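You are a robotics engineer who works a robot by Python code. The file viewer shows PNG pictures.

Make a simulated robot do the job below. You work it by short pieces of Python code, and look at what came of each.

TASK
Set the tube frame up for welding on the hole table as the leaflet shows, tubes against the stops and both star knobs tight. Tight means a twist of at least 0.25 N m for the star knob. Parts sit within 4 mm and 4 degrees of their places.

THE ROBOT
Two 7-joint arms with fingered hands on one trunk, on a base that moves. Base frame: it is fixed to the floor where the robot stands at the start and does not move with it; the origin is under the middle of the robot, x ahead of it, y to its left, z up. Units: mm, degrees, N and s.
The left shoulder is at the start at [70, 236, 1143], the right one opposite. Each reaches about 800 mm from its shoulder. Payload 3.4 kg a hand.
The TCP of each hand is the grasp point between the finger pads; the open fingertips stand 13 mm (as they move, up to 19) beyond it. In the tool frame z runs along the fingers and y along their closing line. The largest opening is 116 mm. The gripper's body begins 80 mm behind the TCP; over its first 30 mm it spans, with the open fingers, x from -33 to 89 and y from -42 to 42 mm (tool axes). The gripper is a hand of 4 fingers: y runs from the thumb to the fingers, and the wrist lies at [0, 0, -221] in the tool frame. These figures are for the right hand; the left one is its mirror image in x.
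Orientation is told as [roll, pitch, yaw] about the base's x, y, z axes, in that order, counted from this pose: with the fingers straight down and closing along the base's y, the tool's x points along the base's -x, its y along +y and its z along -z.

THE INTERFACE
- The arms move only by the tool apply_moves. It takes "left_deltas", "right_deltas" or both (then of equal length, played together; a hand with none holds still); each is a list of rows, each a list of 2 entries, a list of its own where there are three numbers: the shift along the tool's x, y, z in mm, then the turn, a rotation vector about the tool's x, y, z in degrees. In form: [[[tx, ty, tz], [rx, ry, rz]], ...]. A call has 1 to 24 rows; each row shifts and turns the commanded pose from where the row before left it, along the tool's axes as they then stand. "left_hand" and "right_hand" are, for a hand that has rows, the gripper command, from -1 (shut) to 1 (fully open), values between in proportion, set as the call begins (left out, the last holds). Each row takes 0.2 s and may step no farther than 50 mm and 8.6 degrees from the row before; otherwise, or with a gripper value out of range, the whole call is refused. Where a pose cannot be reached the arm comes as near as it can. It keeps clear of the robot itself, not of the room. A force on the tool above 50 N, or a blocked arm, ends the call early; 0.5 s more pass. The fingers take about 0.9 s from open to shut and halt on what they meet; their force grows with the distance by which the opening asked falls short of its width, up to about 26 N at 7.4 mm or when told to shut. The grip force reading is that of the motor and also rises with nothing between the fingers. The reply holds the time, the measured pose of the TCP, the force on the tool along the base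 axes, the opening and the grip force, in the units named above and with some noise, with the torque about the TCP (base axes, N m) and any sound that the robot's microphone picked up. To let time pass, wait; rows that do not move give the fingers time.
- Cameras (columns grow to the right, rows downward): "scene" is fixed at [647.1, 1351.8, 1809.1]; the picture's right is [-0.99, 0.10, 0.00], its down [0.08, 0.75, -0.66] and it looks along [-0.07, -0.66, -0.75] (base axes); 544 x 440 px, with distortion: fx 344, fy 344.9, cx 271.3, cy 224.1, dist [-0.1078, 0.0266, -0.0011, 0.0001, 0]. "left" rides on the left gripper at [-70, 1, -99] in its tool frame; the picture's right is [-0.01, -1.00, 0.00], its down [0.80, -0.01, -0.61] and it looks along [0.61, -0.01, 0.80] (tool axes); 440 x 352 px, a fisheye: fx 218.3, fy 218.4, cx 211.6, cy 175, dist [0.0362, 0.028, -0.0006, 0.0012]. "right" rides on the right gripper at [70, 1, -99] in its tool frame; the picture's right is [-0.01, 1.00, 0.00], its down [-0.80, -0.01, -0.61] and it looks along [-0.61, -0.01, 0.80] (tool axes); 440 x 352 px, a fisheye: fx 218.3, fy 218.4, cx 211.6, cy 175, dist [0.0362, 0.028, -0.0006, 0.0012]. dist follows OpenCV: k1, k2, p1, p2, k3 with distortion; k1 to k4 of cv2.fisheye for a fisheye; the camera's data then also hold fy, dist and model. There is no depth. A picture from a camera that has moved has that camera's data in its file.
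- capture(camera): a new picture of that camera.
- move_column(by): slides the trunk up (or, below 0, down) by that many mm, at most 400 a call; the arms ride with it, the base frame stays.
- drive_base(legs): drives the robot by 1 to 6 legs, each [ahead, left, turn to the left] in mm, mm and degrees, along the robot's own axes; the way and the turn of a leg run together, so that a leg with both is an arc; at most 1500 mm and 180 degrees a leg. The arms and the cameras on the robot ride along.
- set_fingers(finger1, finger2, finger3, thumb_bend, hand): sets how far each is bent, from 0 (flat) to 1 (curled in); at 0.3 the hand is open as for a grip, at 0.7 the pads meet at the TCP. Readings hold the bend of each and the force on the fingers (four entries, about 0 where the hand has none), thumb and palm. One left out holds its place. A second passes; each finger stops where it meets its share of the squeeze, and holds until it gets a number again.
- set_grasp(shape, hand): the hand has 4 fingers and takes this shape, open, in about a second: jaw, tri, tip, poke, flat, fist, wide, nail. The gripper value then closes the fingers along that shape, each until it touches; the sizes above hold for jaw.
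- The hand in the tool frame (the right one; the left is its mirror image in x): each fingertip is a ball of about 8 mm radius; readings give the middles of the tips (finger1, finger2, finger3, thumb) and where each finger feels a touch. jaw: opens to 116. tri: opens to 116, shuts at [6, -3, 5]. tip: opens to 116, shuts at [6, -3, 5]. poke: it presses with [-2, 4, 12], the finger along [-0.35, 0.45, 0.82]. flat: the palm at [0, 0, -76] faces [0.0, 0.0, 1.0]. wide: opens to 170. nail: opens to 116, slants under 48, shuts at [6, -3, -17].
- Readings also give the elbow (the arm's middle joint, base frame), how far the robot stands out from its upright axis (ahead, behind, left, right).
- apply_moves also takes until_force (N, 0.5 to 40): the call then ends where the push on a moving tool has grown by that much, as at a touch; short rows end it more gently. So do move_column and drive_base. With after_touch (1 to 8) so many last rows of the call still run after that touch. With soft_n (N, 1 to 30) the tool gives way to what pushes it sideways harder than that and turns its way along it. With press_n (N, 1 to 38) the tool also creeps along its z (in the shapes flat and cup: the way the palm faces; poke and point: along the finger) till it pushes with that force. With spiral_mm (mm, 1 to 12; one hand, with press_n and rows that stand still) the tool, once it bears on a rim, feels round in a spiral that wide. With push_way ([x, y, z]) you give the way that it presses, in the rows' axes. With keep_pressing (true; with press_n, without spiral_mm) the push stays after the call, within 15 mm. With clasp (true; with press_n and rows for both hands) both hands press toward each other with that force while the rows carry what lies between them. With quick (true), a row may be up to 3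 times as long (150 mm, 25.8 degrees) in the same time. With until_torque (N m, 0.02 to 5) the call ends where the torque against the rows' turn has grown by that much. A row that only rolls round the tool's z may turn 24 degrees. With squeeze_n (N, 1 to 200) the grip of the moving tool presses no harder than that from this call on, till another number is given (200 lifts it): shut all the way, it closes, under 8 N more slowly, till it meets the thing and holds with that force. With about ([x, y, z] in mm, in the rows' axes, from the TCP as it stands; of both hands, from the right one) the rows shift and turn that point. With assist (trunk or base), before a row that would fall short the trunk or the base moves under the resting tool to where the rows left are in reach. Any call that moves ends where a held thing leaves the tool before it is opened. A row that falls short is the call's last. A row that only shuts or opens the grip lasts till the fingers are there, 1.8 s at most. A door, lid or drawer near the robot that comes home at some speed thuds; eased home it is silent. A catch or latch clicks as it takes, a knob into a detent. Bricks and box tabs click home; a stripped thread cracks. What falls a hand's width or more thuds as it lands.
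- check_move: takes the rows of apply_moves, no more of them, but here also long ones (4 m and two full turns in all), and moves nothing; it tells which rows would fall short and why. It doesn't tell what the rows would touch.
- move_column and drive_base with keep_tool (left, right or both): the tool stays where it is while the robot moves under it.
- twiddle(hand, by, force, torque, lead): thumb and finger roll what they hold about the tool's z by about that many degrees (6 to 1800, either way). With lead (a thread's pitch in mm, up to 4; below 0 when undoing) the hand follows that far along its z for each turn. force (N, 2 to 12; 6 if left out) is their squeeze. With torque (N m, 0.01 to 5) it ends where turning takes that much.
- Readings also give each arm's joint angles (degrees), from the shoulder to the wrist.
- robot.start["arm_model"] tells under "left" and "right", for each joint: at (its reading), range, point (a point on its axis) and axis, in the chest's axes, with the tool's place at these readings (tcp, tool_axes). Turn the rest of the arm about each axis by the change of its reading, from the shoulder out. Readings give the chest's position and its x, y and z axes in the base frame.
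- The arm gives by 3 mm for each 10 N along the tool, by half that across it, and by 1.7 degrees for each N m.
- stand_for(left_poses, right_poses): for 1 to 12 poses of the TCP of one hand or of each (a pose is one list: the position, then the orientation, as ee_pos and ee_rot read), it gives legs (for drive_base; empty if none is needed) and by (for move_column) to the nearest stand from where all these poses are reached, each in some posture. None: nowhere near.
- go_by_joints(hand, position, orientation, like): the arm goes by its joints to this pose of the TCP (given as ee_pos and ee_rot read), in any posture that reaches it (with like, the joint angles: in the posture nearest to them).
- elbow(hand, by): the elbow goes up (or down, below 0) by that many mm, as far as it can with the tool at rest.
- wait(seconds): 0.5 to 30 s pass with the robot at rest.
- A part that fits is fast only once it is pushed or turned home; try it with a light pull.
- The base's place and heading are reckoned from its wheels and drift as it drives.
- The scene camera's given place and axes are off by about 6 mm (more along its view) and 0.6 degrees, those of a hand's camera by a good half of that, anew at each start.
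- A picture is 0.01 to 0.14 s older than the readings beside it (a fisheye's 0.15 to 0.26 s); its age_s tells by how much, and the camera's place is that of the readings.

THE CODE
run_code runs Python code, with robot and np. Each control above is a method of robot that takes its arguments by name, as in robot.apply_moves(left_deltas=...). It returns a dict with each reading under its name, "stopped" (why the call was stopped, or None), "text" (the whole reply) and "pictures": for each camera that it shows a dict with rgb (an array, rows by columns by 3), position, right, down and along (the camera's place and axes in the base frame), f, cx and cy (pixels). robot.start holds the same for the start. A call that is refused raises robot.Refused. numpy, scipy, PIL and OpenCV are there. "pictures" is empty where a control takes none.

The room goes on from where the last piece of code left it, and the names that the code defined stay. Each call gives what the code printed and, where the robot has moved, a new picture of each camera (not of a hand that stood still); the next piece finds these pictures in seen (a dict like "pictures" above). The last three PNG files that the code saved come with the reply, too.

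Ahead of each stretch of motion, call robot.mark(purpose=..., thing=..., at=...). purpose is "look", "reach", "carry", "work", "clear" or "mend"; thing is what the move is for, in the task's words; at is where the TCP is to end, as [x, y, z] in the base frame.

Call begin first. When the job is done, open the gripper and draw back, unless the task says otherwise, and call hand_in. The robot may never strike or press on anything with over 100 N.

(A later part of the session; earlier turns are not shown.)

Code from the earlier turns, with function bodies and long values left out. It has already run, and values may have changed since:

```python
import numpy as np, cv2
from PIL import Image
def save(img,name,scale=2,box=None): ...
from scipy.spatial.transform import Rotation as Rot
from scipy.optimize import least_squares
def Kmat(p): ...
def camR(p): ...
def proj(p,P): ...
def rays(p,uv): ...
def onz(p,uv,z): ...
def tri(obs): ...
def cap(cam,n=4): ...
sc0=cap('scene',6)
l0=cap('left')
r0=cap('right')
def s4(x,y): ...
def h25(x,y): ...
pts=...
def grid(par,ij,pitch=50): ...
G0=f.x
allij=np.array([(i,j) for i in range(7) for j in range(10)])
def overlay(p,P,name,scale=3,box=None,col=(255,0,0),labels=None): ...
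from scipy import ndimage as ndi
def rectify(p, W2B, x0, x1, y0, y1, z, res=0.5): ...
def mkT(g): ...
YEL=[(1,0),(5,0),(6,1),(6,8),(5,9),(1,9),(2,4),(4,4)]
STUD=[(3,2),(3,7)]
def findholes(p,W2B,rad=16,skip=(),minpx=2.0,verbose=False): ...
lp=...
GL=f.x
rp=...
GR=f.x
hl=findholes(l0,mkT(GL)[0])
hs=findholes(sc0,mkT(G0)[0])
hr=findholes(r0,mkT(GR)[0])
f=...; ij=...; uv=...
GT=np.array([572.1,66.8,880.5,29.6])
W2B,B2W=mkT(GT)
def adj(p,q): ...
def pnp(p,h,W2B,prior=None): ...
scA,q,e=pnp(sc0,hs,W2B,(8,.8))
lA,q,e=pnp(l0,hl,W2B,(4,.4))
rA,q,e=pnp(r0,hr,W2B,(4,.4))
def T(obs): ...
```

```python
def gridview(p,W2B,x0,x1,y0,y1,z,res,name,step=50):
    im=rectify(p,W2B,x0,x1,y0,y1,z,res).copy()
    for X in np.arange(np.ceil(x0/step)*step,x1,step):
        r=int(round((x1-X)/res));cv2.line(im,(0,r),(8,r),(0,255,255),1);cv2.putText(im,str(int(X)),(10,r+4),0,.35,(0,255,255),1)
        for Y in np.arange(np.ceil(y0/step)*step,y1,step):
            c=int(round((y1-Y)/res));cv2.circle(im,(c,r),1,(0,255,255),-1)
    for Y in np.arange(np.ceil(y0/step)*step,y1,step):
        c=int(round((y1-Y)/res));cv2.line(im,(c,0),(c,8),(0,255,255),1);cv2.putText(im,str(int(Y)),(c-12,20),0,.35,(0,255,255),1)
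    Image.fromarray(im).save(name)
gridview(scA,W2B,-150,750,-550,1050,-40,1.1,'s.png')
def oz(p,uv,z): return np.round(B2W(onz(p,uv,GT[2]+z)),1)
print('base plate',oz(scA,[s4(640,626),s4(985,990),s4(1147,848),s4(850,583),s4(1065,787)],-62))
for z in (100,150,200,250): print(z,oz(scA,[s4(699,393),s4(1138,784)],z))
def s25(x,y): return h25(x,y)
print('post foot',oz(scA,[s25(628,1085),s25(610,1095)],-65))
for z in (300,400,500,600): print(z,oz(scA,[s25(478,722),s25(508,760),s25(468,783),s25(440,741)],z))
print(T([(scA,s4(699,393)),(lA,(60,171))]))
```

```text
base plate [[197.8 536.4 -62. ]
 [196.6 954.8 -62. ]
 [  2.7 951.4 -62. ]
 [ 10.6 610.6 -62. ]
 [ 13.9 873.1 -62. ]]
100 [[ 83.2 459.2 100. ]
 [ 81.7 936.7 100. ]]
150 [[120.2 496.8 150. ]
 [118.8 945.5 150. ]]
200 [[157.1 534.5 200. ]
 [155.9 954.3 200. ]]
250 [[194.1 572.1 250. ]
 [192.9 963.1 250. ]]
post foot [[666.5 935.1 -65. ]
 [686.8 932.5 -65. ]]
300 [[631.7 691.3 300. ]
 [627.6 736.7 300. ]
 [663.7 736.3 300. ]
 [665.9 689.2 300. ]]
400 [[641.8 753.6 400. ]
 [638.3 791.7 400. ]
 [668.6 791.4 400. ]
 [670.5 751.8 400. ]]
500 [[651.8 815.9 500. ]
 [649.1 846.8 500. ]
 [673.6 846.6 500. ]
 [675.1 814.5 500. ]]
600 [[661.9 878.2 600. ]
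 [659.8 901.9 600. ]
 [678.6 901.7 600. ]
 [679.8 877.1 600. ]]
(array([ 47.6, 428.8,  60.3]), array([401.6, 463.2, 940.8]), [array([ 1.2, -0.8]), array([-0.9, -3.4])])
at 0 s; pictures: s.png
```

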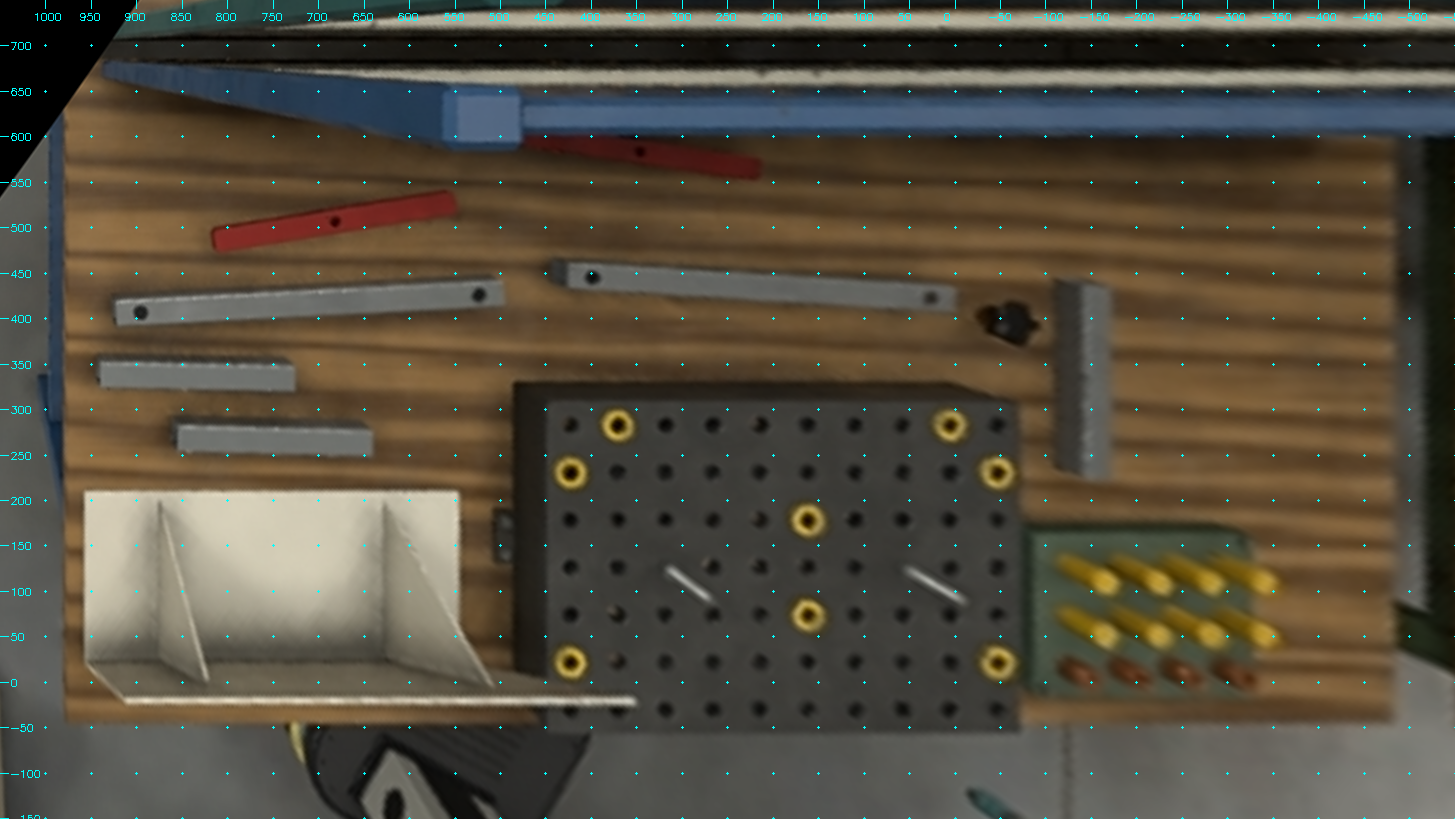

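```python
AM=robot.start['arm_model']
D0=np.diag([-1.,1,-1])
def e2R(e): return Rot.from_euler('xyz',e,degrees=True).as_matrix()@D0
def R2e(R): return Rot.from_matrix(R@D0).as_euler('xyz',degrees=True)
def rod(a,t):
    K=np.array([[0,-a[2],a[1]],[a[2],0,-a[0]],[-a[1],a[0],0]]);return np.eye(3)+np.sin(t)*K+(1-np.cos(t))*K@K
_A={h:dict(ax=[np.array(a)/np.linalg.norm(a) for a in AM[h]['axis']],pt=np.array(AM[h]['point']),at=np.array(AM[h]['at']),rg=np.array(AM[h]['range']),tcp=np.array(AM[h]['tcp']),ta=np.array(AM[h]['tool_axes']).T) for h in('left','right')}
def fk(h,q):
    m=_A[h];R=np.eye(3);t=np.zeros(3);pts=[];axs=[]
    for i in range(7):
        pts.append(R@m['pt'][i]+t);axs.append(R@m['ax'][i])
        Ri=rod(m['ax'][i],np.radians(q[i]-m['at'][i]));t=t+R@(m['pt'][i]-Ri@m['pt'][i]);R=R@Ri
    return R@m['tcp']+t,R@m['ta'],np.array(pts),np.array(axs)
def ik(h,p,R,q0,iters=60,margin=3):
    m=_A[h];q=np.array(q0,float);lo=m['rg'][:,0]+margin;hi=m['rg'][:,1]-margin
    for it in range(iters):
        x,Rx,pts,axs=fk(h,q)
        e=np.r_[p-x,200*Rot.from_matrix(R@Rx.T).as_rotvec()]
        if np.linalg.norm(e)<.05:break
        J=np.vstack([np.cross(axs,x-pts).T,200*axs.T])
        if np.linalg.norm(e)>60:e=e*60/np.linalg.norm(e)
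        act=np.ones(7,bool)
        for k in range(3):
            Ja=J*act;dq=np.degrees(Ja.T@np.linalg.solve(Ja@Ja.T+100*np.eye(6),e))
            bad=act&(((q<=lo)&(dq<0))|((q>=hi)&(dq>0)))
            if not bad.any():break
            act&=~bad
        q=np.clip(q+dq,lo,hi)
    x,Rx,pts,axs=fk(h,q)
    return q,np.linalg.norm(p-x),np.degrees(np.linalg.norm(Rot.from_matrix(R@Rx.T).as_rotvec())),pts
for e in (2,10,20,40,90,144):
    q=_A['left']['at'].copy();q[3]=e;x,R,pts,ax=fk('left',q);print(e,np.linalg.norm(pts[5]-pts[1]))
print(fk('left',np.zeros(7))[0],fk('left',np.zeros(7))[1].round(2),fk('left',np.zeros(7))[2].round(0))
print(fk('right',np.zeros(7))[0],fk('right',np.zeros(7))[1].round(2))
print('robot in table frame',B2W([0,0,0]))
print(robot.stand_for(right_poses=[list(W2B([300,400,40]))+[0,0,29.6],list(W2B([50,450,40]))+[0,0,29.6],list(W2B([130,-290,-10]))+[0,0,29.6]])['text'])
```

```text
2 577.9319547598888
10 579.824717517467
20 578.2289435363577
40 561.9165661908817
90 449.0400842632585
144 234.54998704468704
[  68.99626748  236.12552862 -798.1252558 ] [[-0.  1.  0.]
 [ 1.  0. -0.]
 [-0.  0. -1.]] [[  66.  169.    0.]
 [  67.  236.    0.]
 [  67.  236.  -82.]
 [  96.  236. -273.]
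 [  68.  236. -370.]
 [  68.  236. -577.]
 [  68.  236. -632.]]
[  68.84792288 -236.12632836 -798.04030694] [[ 0.  1.  0.]
 [ 1. -0. -0.]
 [-0.  0. -1.]]
robot in table frame [-530.43336586  224.50188058 -880.5       ]
legs: [[300.0, 300.0, 0.0], [0.0, 0.0, 30.0]]
by: 100.0
at 0 s; pictures: scene
```

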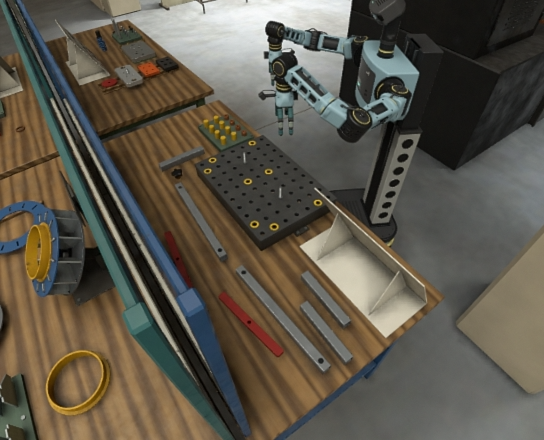

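```python
from scipy.spatial.transform import Slerp
ST=dict(robot.start)
def upd(r):
    for k,v in r.items():
        if k not in('pictures',): ST[k]=v
    return r
def pose(h): return np.array(ST[h+'_ee_pos'],float),e2R(ST[h+'_ee_rot'])
def Rz(a): return Rot.from_euler('z',a,degrees=True).as_matrix()
def TR(e): return Rz(GT[3])@e2R(e)     # orientation given in the table frame
def show(r,hs=('left','right'),j=True):
    if r.get('stopped'): print('STOPPED:',r['stopped'])
    for h in hs:
        p,R=pose(h)
        print(h,'W',np.round(B2W(p),1),'rot',np.round(R2e(Rz(-GT[3])@R),1),'F',np.round(Rz(-GT[3])@ST[h+'_force'],1),'T',np.round(Rz(-GT[3])@ST[h+'_torque'],2),'w',ST[h+'_width'],'g',ST[h+'_grasp_force'],'ff',ST[h+'_finger forces'])
        if j: print('   q',ST[h+'_joint angles'],'elbow',np.round(B2W(ST[h+'_elbow'])))
    known=('t:','left_','right_','trunk','robot x','stands','chest')
    for l in r['text'].split('\n'):
        if l and not l.startswith(known): print('  >',l)
def ang(R0,R1): return np.degrees(np.linalg.norm(Rot.from_matrix(R0.T@R1).as_rotvec()))
def path(p0,R0,wps,step=45,astep=8,blend=25,n=None,ease=True):
    """poses through waypoints [(p,R),...], corners rounded"""
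    Ps=[np.array(p0,float)]+[np.array(w[0],float) for w in wps];Rs=[R0]+[w[1] for w in wps]
    c=[max(np.linalg.norm(Ps[i+1]-Ps[i])/step,ang(Rs[i],Rs[i+1])/astep,1e-3) for i in range(len(wps))]
    s=np.r_[0,np.cumsum(c)];sl=Slerp(s,Rot.from_matrix(np.array(Rs)));Ps=np.array(Ps)
    def at(u):
        u=min(max(u,0),s[-1]);p=np.array([np.interp(u,s,Ps[:,k]) for k in range(3)])
        for i in range(1,len(s)-1):
            la=np.linalg.norm(Ps[i]-Ps[i-1]);lb=np.linalg.norm(Ps[i+1]-Ps[i])
            if la<1 or lb<1: continue
            b=min(blend,.45*la,.45*lb);ua=s[i]-c[i-1]*b/la;ub=s[i]+c[i]*b/lb
            if ua<u<ub:
                t=(u-ua)/(ub-ua);A=Ps[i]+(Ps[i-1]-Ps[i])*b/la;B=Ps[i]+(Ps[i+1]-Ps[i])*b/lb
                p=(1-t)**2*A+2*t*(1-t)*Ps[i]+t*t*B
        return p,sl(u).as_matrix()
    N=n or max(1,int(np.ceil(s[-1]+(1 if ease and s[-1]>1.5 else 0))))
    w=np.ones(N)
    if ease and N>2: w[0]=w[-1]=.5
    us=np.cumsum(w)/w.sum()*s[-1]
    return [at(u) for u in us]
def torows(p0,R0,poses):
    rows=[]
    for p,R in poses:
        rows.append([(R0.T@(p-p0)).round(3).tolist(),np.degrees(Rot.from_matrix(R0.T@R).as_rotvec()).round(3).tolist()]);p0,R0=p,R
    return rows
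ZR=[[0,0,0],[0,0,0]]
def plan(h,wps,**k):
    p0,R0=pose(h);return torows(p0,R0,path(p0,R0,wps,**k))
def run(left=None,right=None,**kw):
    n=max(len(left or []),len(right or []))
    if left: left=left+[ZR]*(n-len(left))
    if right: right=right+[ZR]*(n-len(right))
    k=int(np.ceil(n/24));m=int(np.ceil(n/k))
    for i in range(0,n,m):
        a=dict(kw)
        if left:a['left_deltas']=left[i:i+m]
        if right:a['right_deltas']=right[i:i+m]
        r=upd(robot.apply_moves(**a))
        if r['stopped']:break
    return r
def chk(h,rows):
    out=robot.check_move(**{h+'_deltas':rows});return out['text']
def WP(x,y,z,e): return W2B([x,y,z]),TR(e)
def simik(h,poses_W,baseW,q0,chestz=None,verbose=True,margin=3):
    """poses in table frame; baseW=(X,Y,heading)"""
    cz=(chestz or ST['chest position'][2])-GT[2];Rb=Rz(baseW[2]);c=np.array([baseW[0],baseW[1],cz])+Rb@[3,0,0]
    q=np.array(q0,float);out=[]
    for p,e in poses_W:
        q,ep,ea,pts=ik(h,Rb.T@(np.array(p,float)-c),Rb.T@(e2R(e) if np.ndim(e)==1 else e),q,iters=150,margin=margin)
        out.append((q,ep,ea,pts@Rb.T+c))
        if verbose: print(p,e if np.ndim(e)==1 else '','q',q.round(0),'err',round(ep,1),round(ea,1),'elbow',(Rb@pts[3]+c).round(0))
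    return out
print(e2R([0,-90,0]).round(2))
_=simik('left',[([-34+k*0,458+k*57,195-k*12],[0,-18*k,0]) for k in range(6)],(-530,224.5,0),ST['left_joint angles'])
```

```text
[[-0.  0.  1.]
 [ 0.  1.  0.]
 [-1.  0. -0.]]
[-34, 458, 195] [0, 0, 0] q [ 98.  45. -74.  89. -85. 112. -45.] err 0.0 0.0 elbow [-252.  636.  300.]
[-34, 515, 183] [0, -18, 0] q [ 94.  65. -72. 108. -94.  98. -48.] err 0.0 0.0 elbow [-321.  697.  283.]
[-34, 572, 171] [0, -36, 0] q [  88.   85.  -71.  123. -103.   76.  -52.] err 0.0 0.0 elbow [-412.  731.  271.]
[-34, 629, 159] [0, -54, 0] q [  82.  104.  -78.  129. -115.   45.  -53.] err 0.0 0.0 elbow [-499.  733.  274.]
[-34, 686, 147] [0, -72, 0] q [  89.  114.  -99.  126. -144.   16.  -39.] err 0.0 0.0 elbow [-544.  723.  259.]
[-34, 743, 135] [0, -90, 0] q [ 128.  124. -135.  112. -161.   -5.  -42.] err 0.0 0.0 elbow [-556.  699.  163.]
at 0 s; pictures: none, as the robot has not moved
```

```python
robot.mark(purpose='look',thing='leaflet',at=W2B([-45,730,135]).round().tolist())
r=upd(robot.drive_base(legs=[[0,0,29.7]]));show(r);print(ST['robot x, y, heading'],ST['chest position'],ST['chest axes'])
rows=plan('left',[WP(-45,730,135,[0,-88,0])]);print(len(rows),chk('left',rows))
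```

```text
left W [-35.6 462.4 194.7] rot [-0.1  0.1  0.3] F [-0.7  1.1  0.1] T [-0.04  0.01  0.02] w 115.7 g 0.1 ff [0.0, 0.0, 0.1, 0.0, 0.1, 0.0]
   q [93.4, 44.8, -67.0, 89.5, -87.6, 115.3, -44.2] elbow [-250.  633.  288.]
right W [-49.6 -28.3 135.2] rot [-0.1  0.1  0.3] F [ 0.3 -0.2  0.1] T [-0.04  0.01  0.  ] w 115.9 g 0.0 ff [0.0, 0.0, 0.0, 0.0, 0.0, 0.0]
   q [75.7, 50.0, -54.6, 99.3, -95.8, 115.3, 135.2] elbow [-264. -203.  233.]
[2.5, -1.2, 29.8] [2.9, 1.6, 1143.3] [[0.8666, 0.4989, -0.003], [-0.4989, 0.8666, -0.0009], [0.0021, 0.0023, 1.0]]
13 every row is in reach
left fingertips at the last pose, as now bent (base frame): [[145.0, 738.0, 1035.0], [144.0, 737.0, 997.0], [209.0, 622.0, 997.0], [210.0, 623.0, 1035.0]]
at 2 s; pictures: scene, right, left
```

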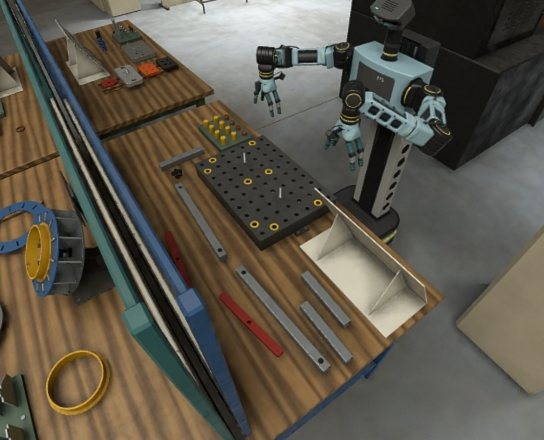

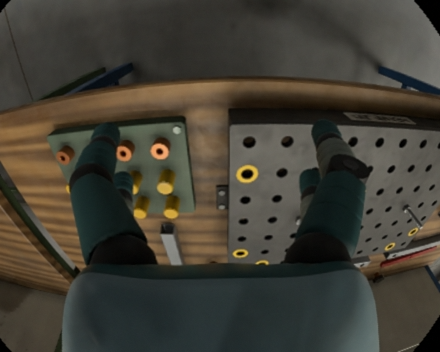

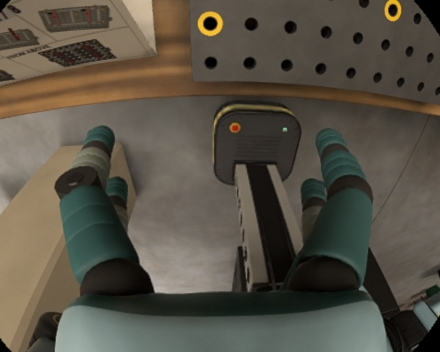

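```python
r1=cap('right');l1=cap('left');POSE1={h:pose(h) for h in('left','right')};ST1=dict(ST)
r=run(left=rows);show(r,['left'])
l2=cap('left',8)
save(l2['rgb'],'l.png',3.2)
save(r1['rgb'],'r.png',3)
```

```text
left W [-45.5 728.1 136.4] rot [ -3.4 -87.8   3.5] F [ 0.  -0.1  0.1] T [-0.01  0.03  0.03] w 115.7 g 0.0 ff [0.0, 0.1, 0.0, 0.0, 0.0, 0.0]
   q [123.1, 125.4, -131.2, 117.5, -164.9, -1.1, -37.4] elbow [-568.  695.  173.]
  > left joints allow a turn about the tool's z of: [130.0, -270.0]
at 5 s; pictures: scene, left, l.png, r.png
```

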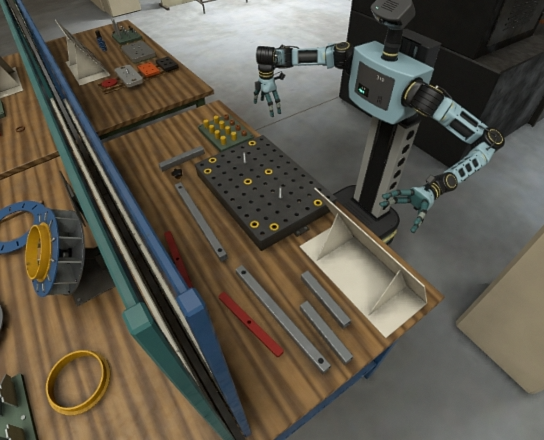

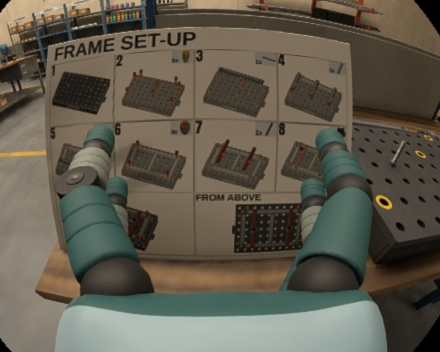

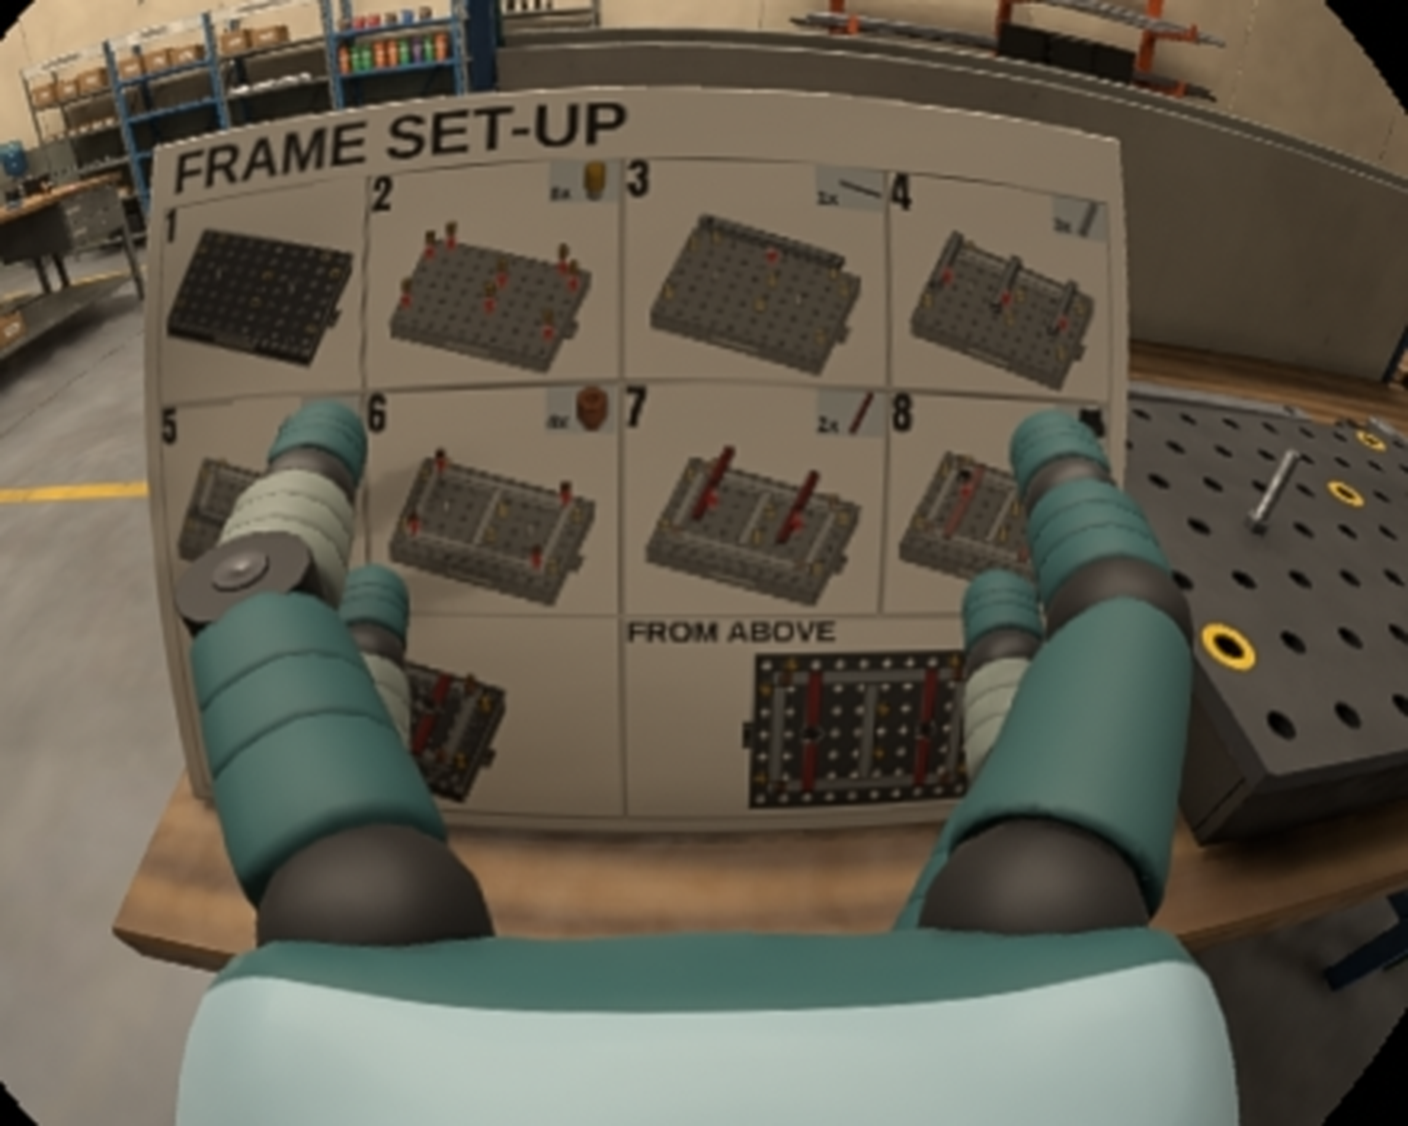

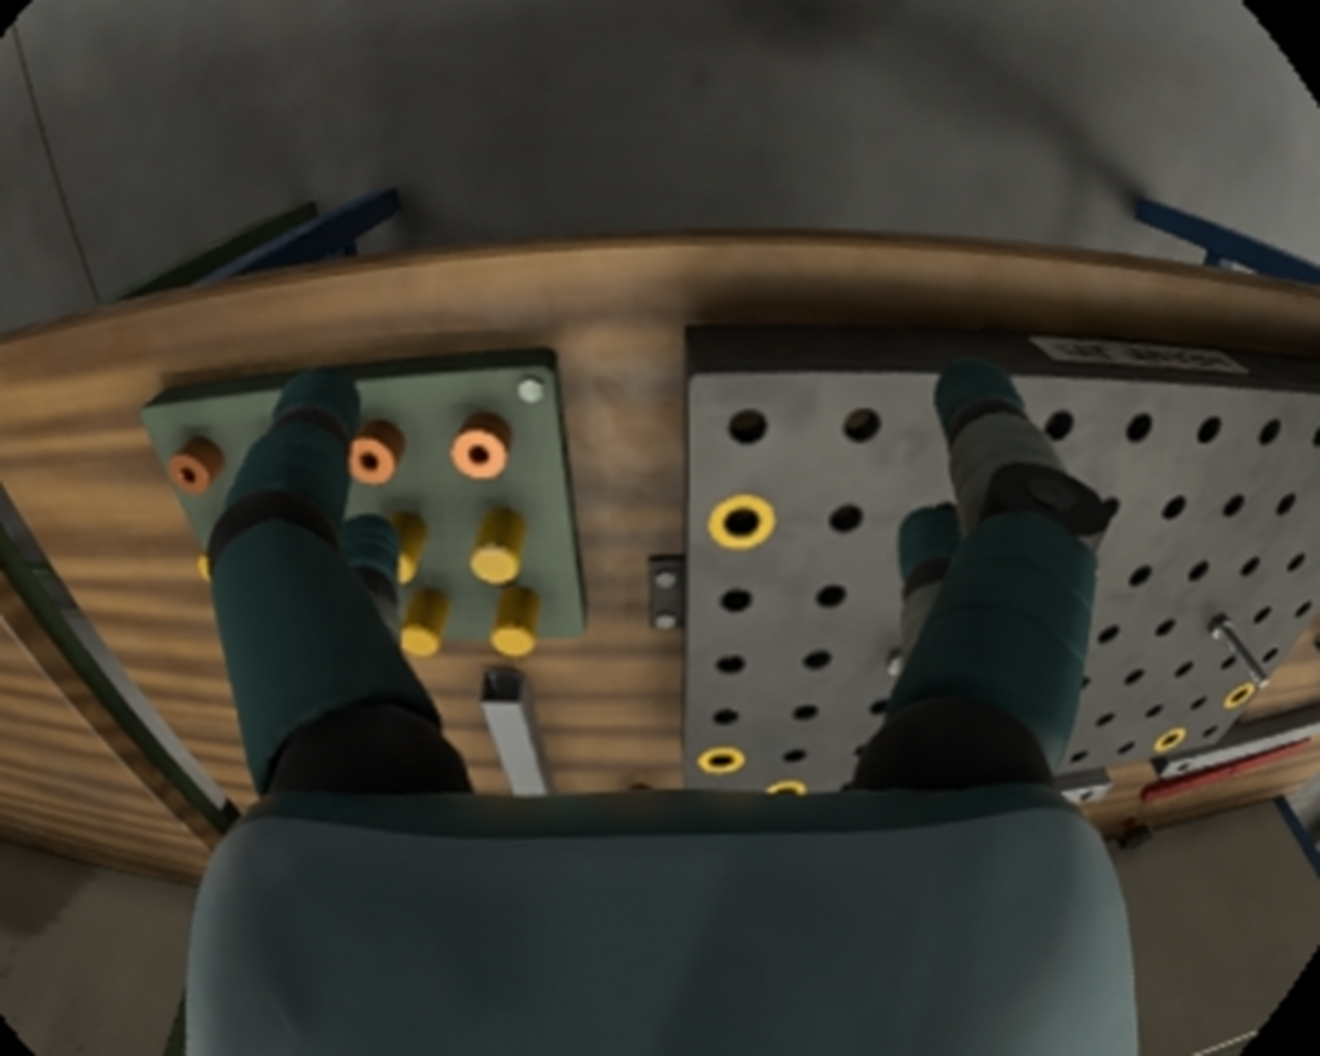

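```python
LN=np.array([np.sin(np.radians(30)),0,np.cos(np.radians(30))])
def L2B(P):
    P=np.asarray(P,float);return W2B(np.array([2,0,-62.])+P[:,:1]*LN+P[:,1:2]*np.array([0,1,0]))
im=rectify(l2,L2B,-10,320,520,970,0,.33);Image.fromarray(im).save('a.png')
im=rectify(l2,L2B,0,100,560,760,0,.16);Image.fromarray(np.clip(im*1.6,0,255).astype(np.uint8)).save('b.png')
print('knob2 on bench',oz(r1,[((1132+.5)/3-.5,(836+.5)/3-.5)],-50))
```

```text
knob2 on bench [[603.7 619.8 -50. ]]
at 5 s; pictures: a.png, b.png
```

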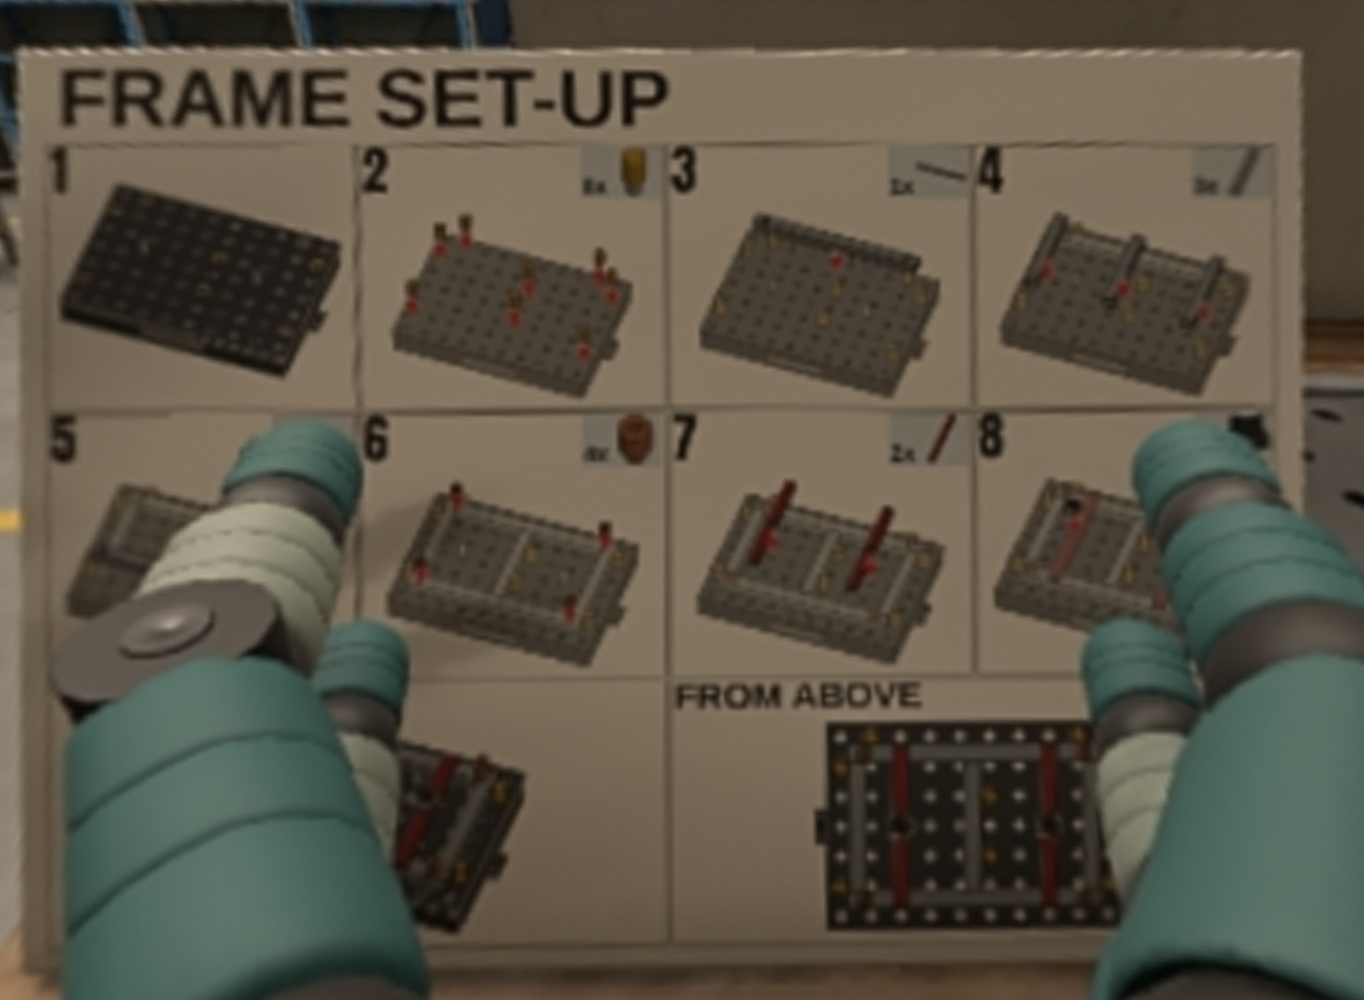

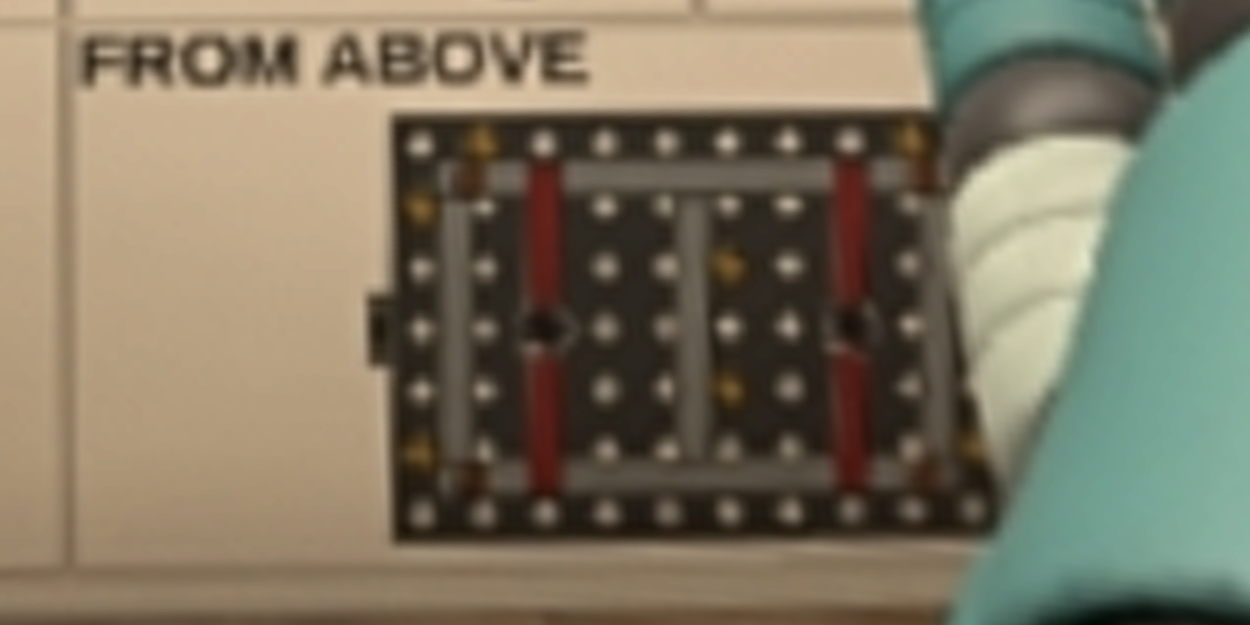

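```python
robot.mark(purpose='look',thing='leaflet',at=W2B([-20,645,48]).round().tolist())
rows=plan('left',[WP(-20,645,48,[0,-82,0])]);print(chk('left',rows))
r=run(left=rows);show(r,['left'])
l3=cap('left',10)
im=rectify(l3,L2B,-10,320,520,970,0,.33);Image.fromarray(np.clip(im*1.3,0,255).astype(np.uint8)).save('a.png')
im=rectify(l3,L2B,0,90,580,710,0,.1);Image.fromarray(np.clip(im*1.6,0,255).astype(np.uint8)).save('b.png')
```

```text
every row is in reach
left fingertips at the last pose, as now bent (base frame): [[210.0, 679.0, 946.0], [205.0, 677.0, 908.0], [271.0, 562.0, 908.0], [275.0, 564.0, 946.0]]
left W [-21.8 646.1  47.5] rot [  1.4 -82.4  -1.4] F [-0.2  0.2 -0.8] T [-0.01 -0.03 -0.03] w 115.7 g 0.1 ff [0.0, 0.0, 0.0, 0.0, 0.0, 0.1]
   q [51.1, 97.1, -90.9, 120.0, -58.7, -38.6, -128.4] elbow [-465.  735.  265.]
  > left joints allow a turn about the tool's z of: [40.0, -300.0]
at 9 s; pictures: scene, left, a.png, b.png
```

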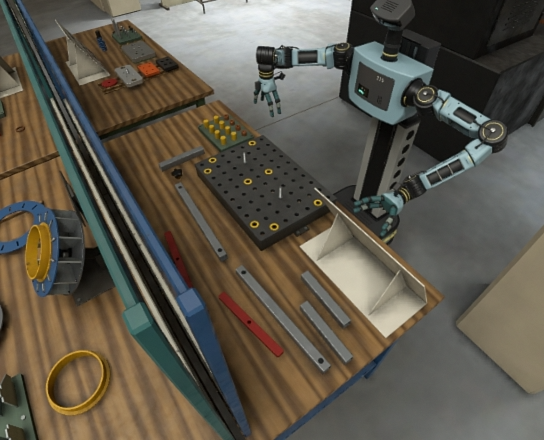

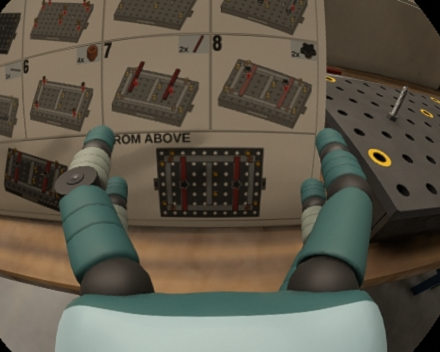

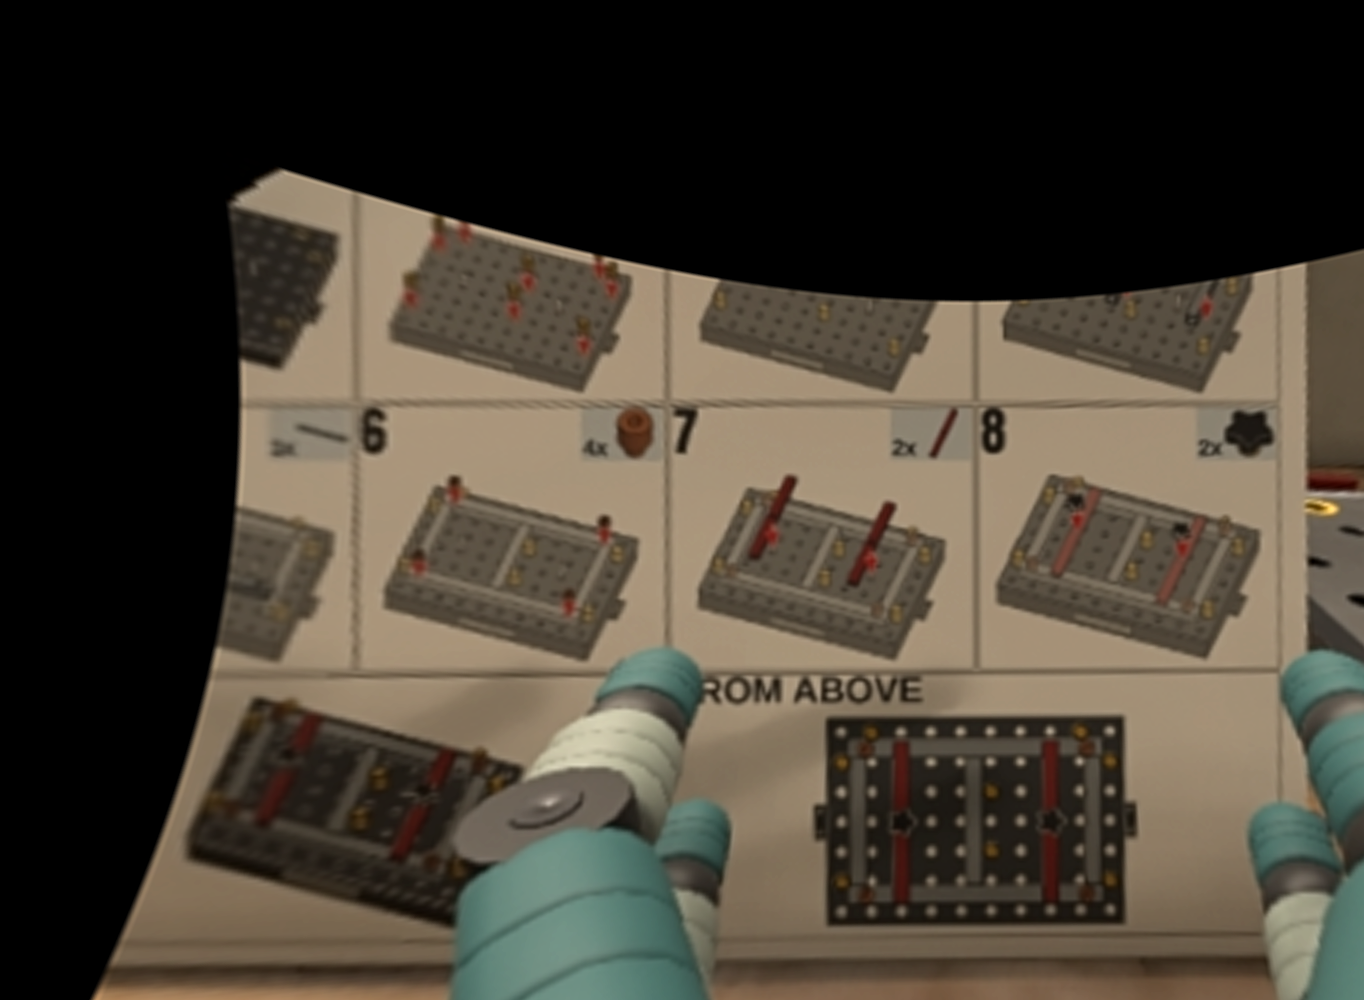

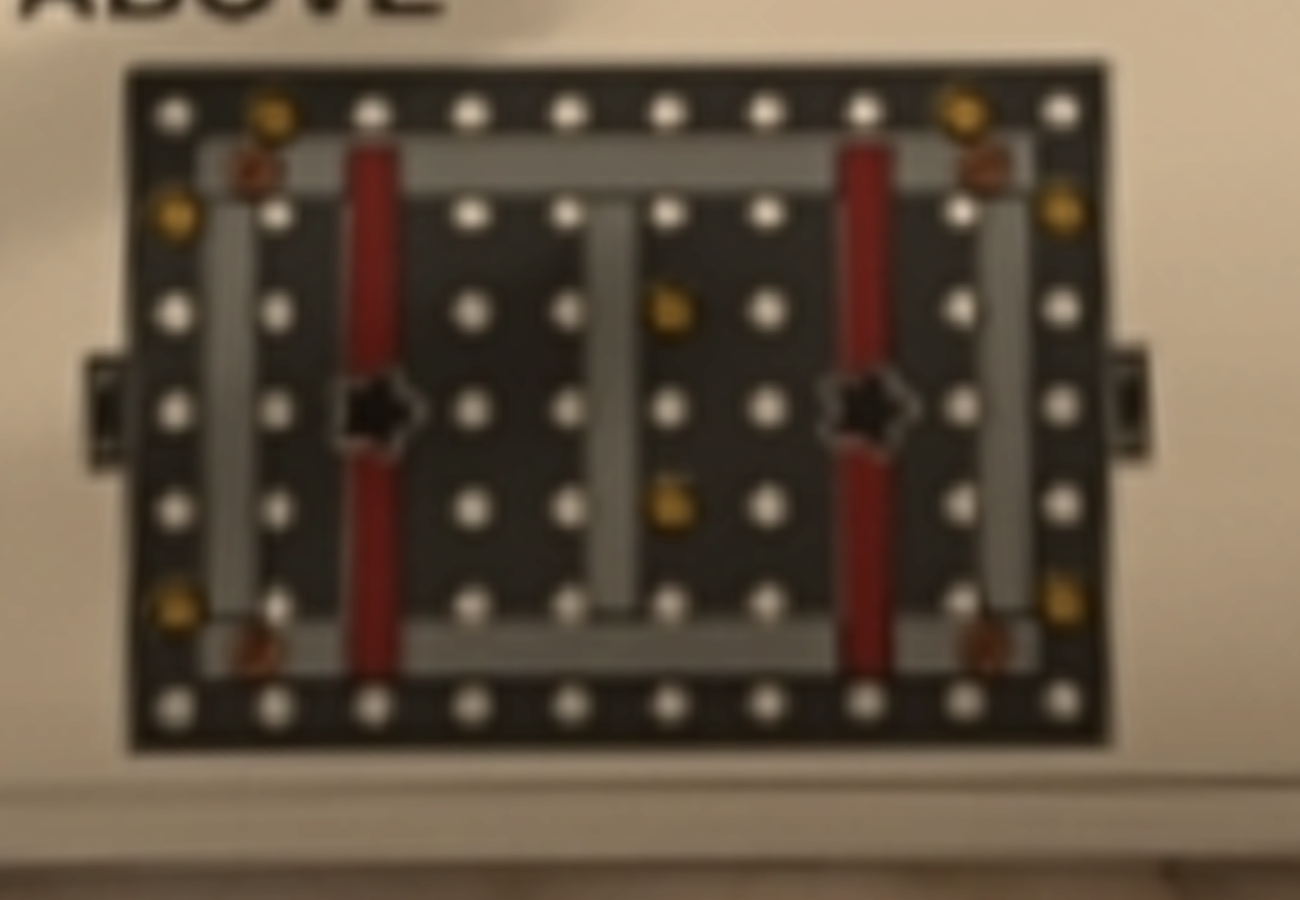

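```python
h1=findholes(r1,W2B);print(len(h1))
r1A,q,e=pnp(r1,h1,W2B,(6,.5));print('right',q.round(2),e)
hl1=findholes(l1,W2B);l1A,q,e=pnp(l1,hl1,W2B,(6,.5));print('left',len(hl1),q.round(2),e)
def h3(x,y): return ((x+.5)/3-.5,(y+.5)/3-.5)
print('legs',oz(r1A,[h3(396,195),h3(1138,205)],-880.5))
print('box floor corners',oz(scA,[s25(1142,808),s25(1325,985)],-880.5), 'machine',oz(scA,[s25(1137,422),s25(1058,375)],-880.5))
print('base outline',np.round(onz(l0,[h25(640,262),h25(752,320),h25(535,330),h25(560,455),h25(720,448)],230)))
gridview(r1A,W2B,-40,200,-330,-60,-5,.25,'a.png')
gridview(r1A,W2B,-40,200,-330,-60,-40,.25,'b.png')
gridview(scA,W2B,200,650,480,980,-35,.42,'c.png')
```

```text
0
Traceback (most recent call last):
  File "code13", line 3, in <module>
    r1A,q,e=pnp(r1,h1,W2B,(6,.5));print('right',q.round(2),e)
            ~~~^^^^^^^^^^^^^^^^^^
  File "code5", line 7, in pnp
    ij=np.array(list(h.keys()));uv=np.array([v[0] for v in h.values()]);P=W2B(np.c_[ij*50.,np.zeros(len(ij))])
                                                                          ~~~^^^^^^^^^^^^^^^^^^^^^^^^^^^^^^^^^
  File "code4", line 12, in <lambda>
    return (lambda P:np.asarray(P,float)@R.T+t),(lambda P:(np.asarray(P,float)-t)@R)
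                     ~~~~~~~~~~~~~~~~~~~^~~~
ValueError: matmul: Input operand 1 has a mismatch in its core dimension 0, with gufunc signature (n?,k),(k,m?)->(n?,m?) (size 3 is different from 2)
at 9 s; pictures: none, as the robot has not moved
```

```python
def coarse(p,W2B,rng=24):
    res=1.
    im=rectify(p,W2B,-50,350,-50,500,0,res).astype(float).mean(2)
    g=ndi.gaussian_filter(im,2);bg=ndi.median_filter(im[::3,::3],13);bg=cv2.resize(bg,(im.shape[1],im.shape[0]))
    d=np.clip((bg-g)/(bg+10),0,1);d=ndi.gaussian_filter(d,3)-ndi.gaussian_filter(d,10)
    best=None
    for dx in range(-rng,rng+1):
        for dy in range(-rng,rng+1):
            s=d[(350-allij[:,0]*50-dx).astype(int),(500-allij[:,1]*50-dy).astype(int)].sum()
            if best is None or s>best[0]:best=(s,dx,dy)
    return best
def shifted(W2B,d): return lambda P:W2B(np.asarray(P,float)+[d[0],d[1],0])
def locate(p,prior=(8,.6),skip=(),rng=24,verbose=True):
    b=coarse(p,W2B,rng);h=findholes(p,shifted(W2B,b[1:]),skip=skip)
    pa,q,e=pnp(p,h,W2B,prior)
    for it in range(2):
        h=findholes(pa,W2B,skip=skip);h={k:v for k,v in h.items() if np.hypot(*v[1])<(3 if it==0 else 1.2)}
        pa,q,e=pnp(p,h,W2B,prior)
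    if verbose:print('holes',len(h),'coarse',b[1:],'dpos(W)',(Rz(-GT[3])@q[:3]).round(2),'drot(W)',(Rz(-GT[3])@q[3:]).round(2),'rms',round(e,3))
    return pa,h
r1A,h1=locate(r1);l1A,hl1=locate(l1);r0A,hr=locate(r0);l0A,hl=locate(l0)
def h3(x,y): return ((x+.5)/3-.5,(y+.5)/3-.5)
print('legs',oz(r1A,[h3(396,195),h3(1138,205)],-880.5))
print('box floor corners',oz(scA,[s25(1142,808),s25(1325,985)],-880.5), 'machine',oz(scA,[s25(1137,422),s25(1058,375)],-880.5))
print('base outline',np.round(onz(l0,[h25(640,262),h25(752,320),h25(535,330),h25(560,455),h25(720,448)],230)))
gridview(r1A,W2B,-40,200,-330,-60,-5,.25,'a.png')
gridview(r1A,W2B,-40,200,-330,-60,-40,.25,'b.png')
gridview(scA,W2B,200,650,480,980,-35,.42,'c.png')
```

```text
holes 37 coarse (-9, 14) dpos(W) [-12.73 -13.2    4.69] drot(W) [ 0.13 -0.12 -2.43] rms 0.065
holes 18 coarse (-2, 13) dpos(W) [  8.75 -14.69   0.33] drot(W) [ 0.22  0.3  -1.66] rms 0.077
holes 15 coarse (-8, -3) dpos(W) [-5.61  0.67  5.68] drot(W) [ 0.06 -0.04 -0.53] rms 0.058
holes 31 coarse (0, 1) dpos(W) [-0.19 -0.12 -1.92] drot(W) [0.04 0.   0.02] rms 0.082
legs [[ 3.000e-01 -4.542e+02 -8.805e+02]
 [-3.000e-01  9.004e+02 -8.805e+02]]
box floor corners [[-604.8 1038.1 -880.5]
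 [-592.  1520.1 -880.5]] machine [[-1736.5   212.8  -880.5]
 [-1715.5   -99.5  -880.5]]
base outline [[ 249.   32.  230.]
 [ 144. -208.  230.]
 [ 106.  220.  230.]
 [-200.  160.  230.]
 [-178. -208.  230.]]
at 9 s; pictures: a.png, b.png, c.png
```

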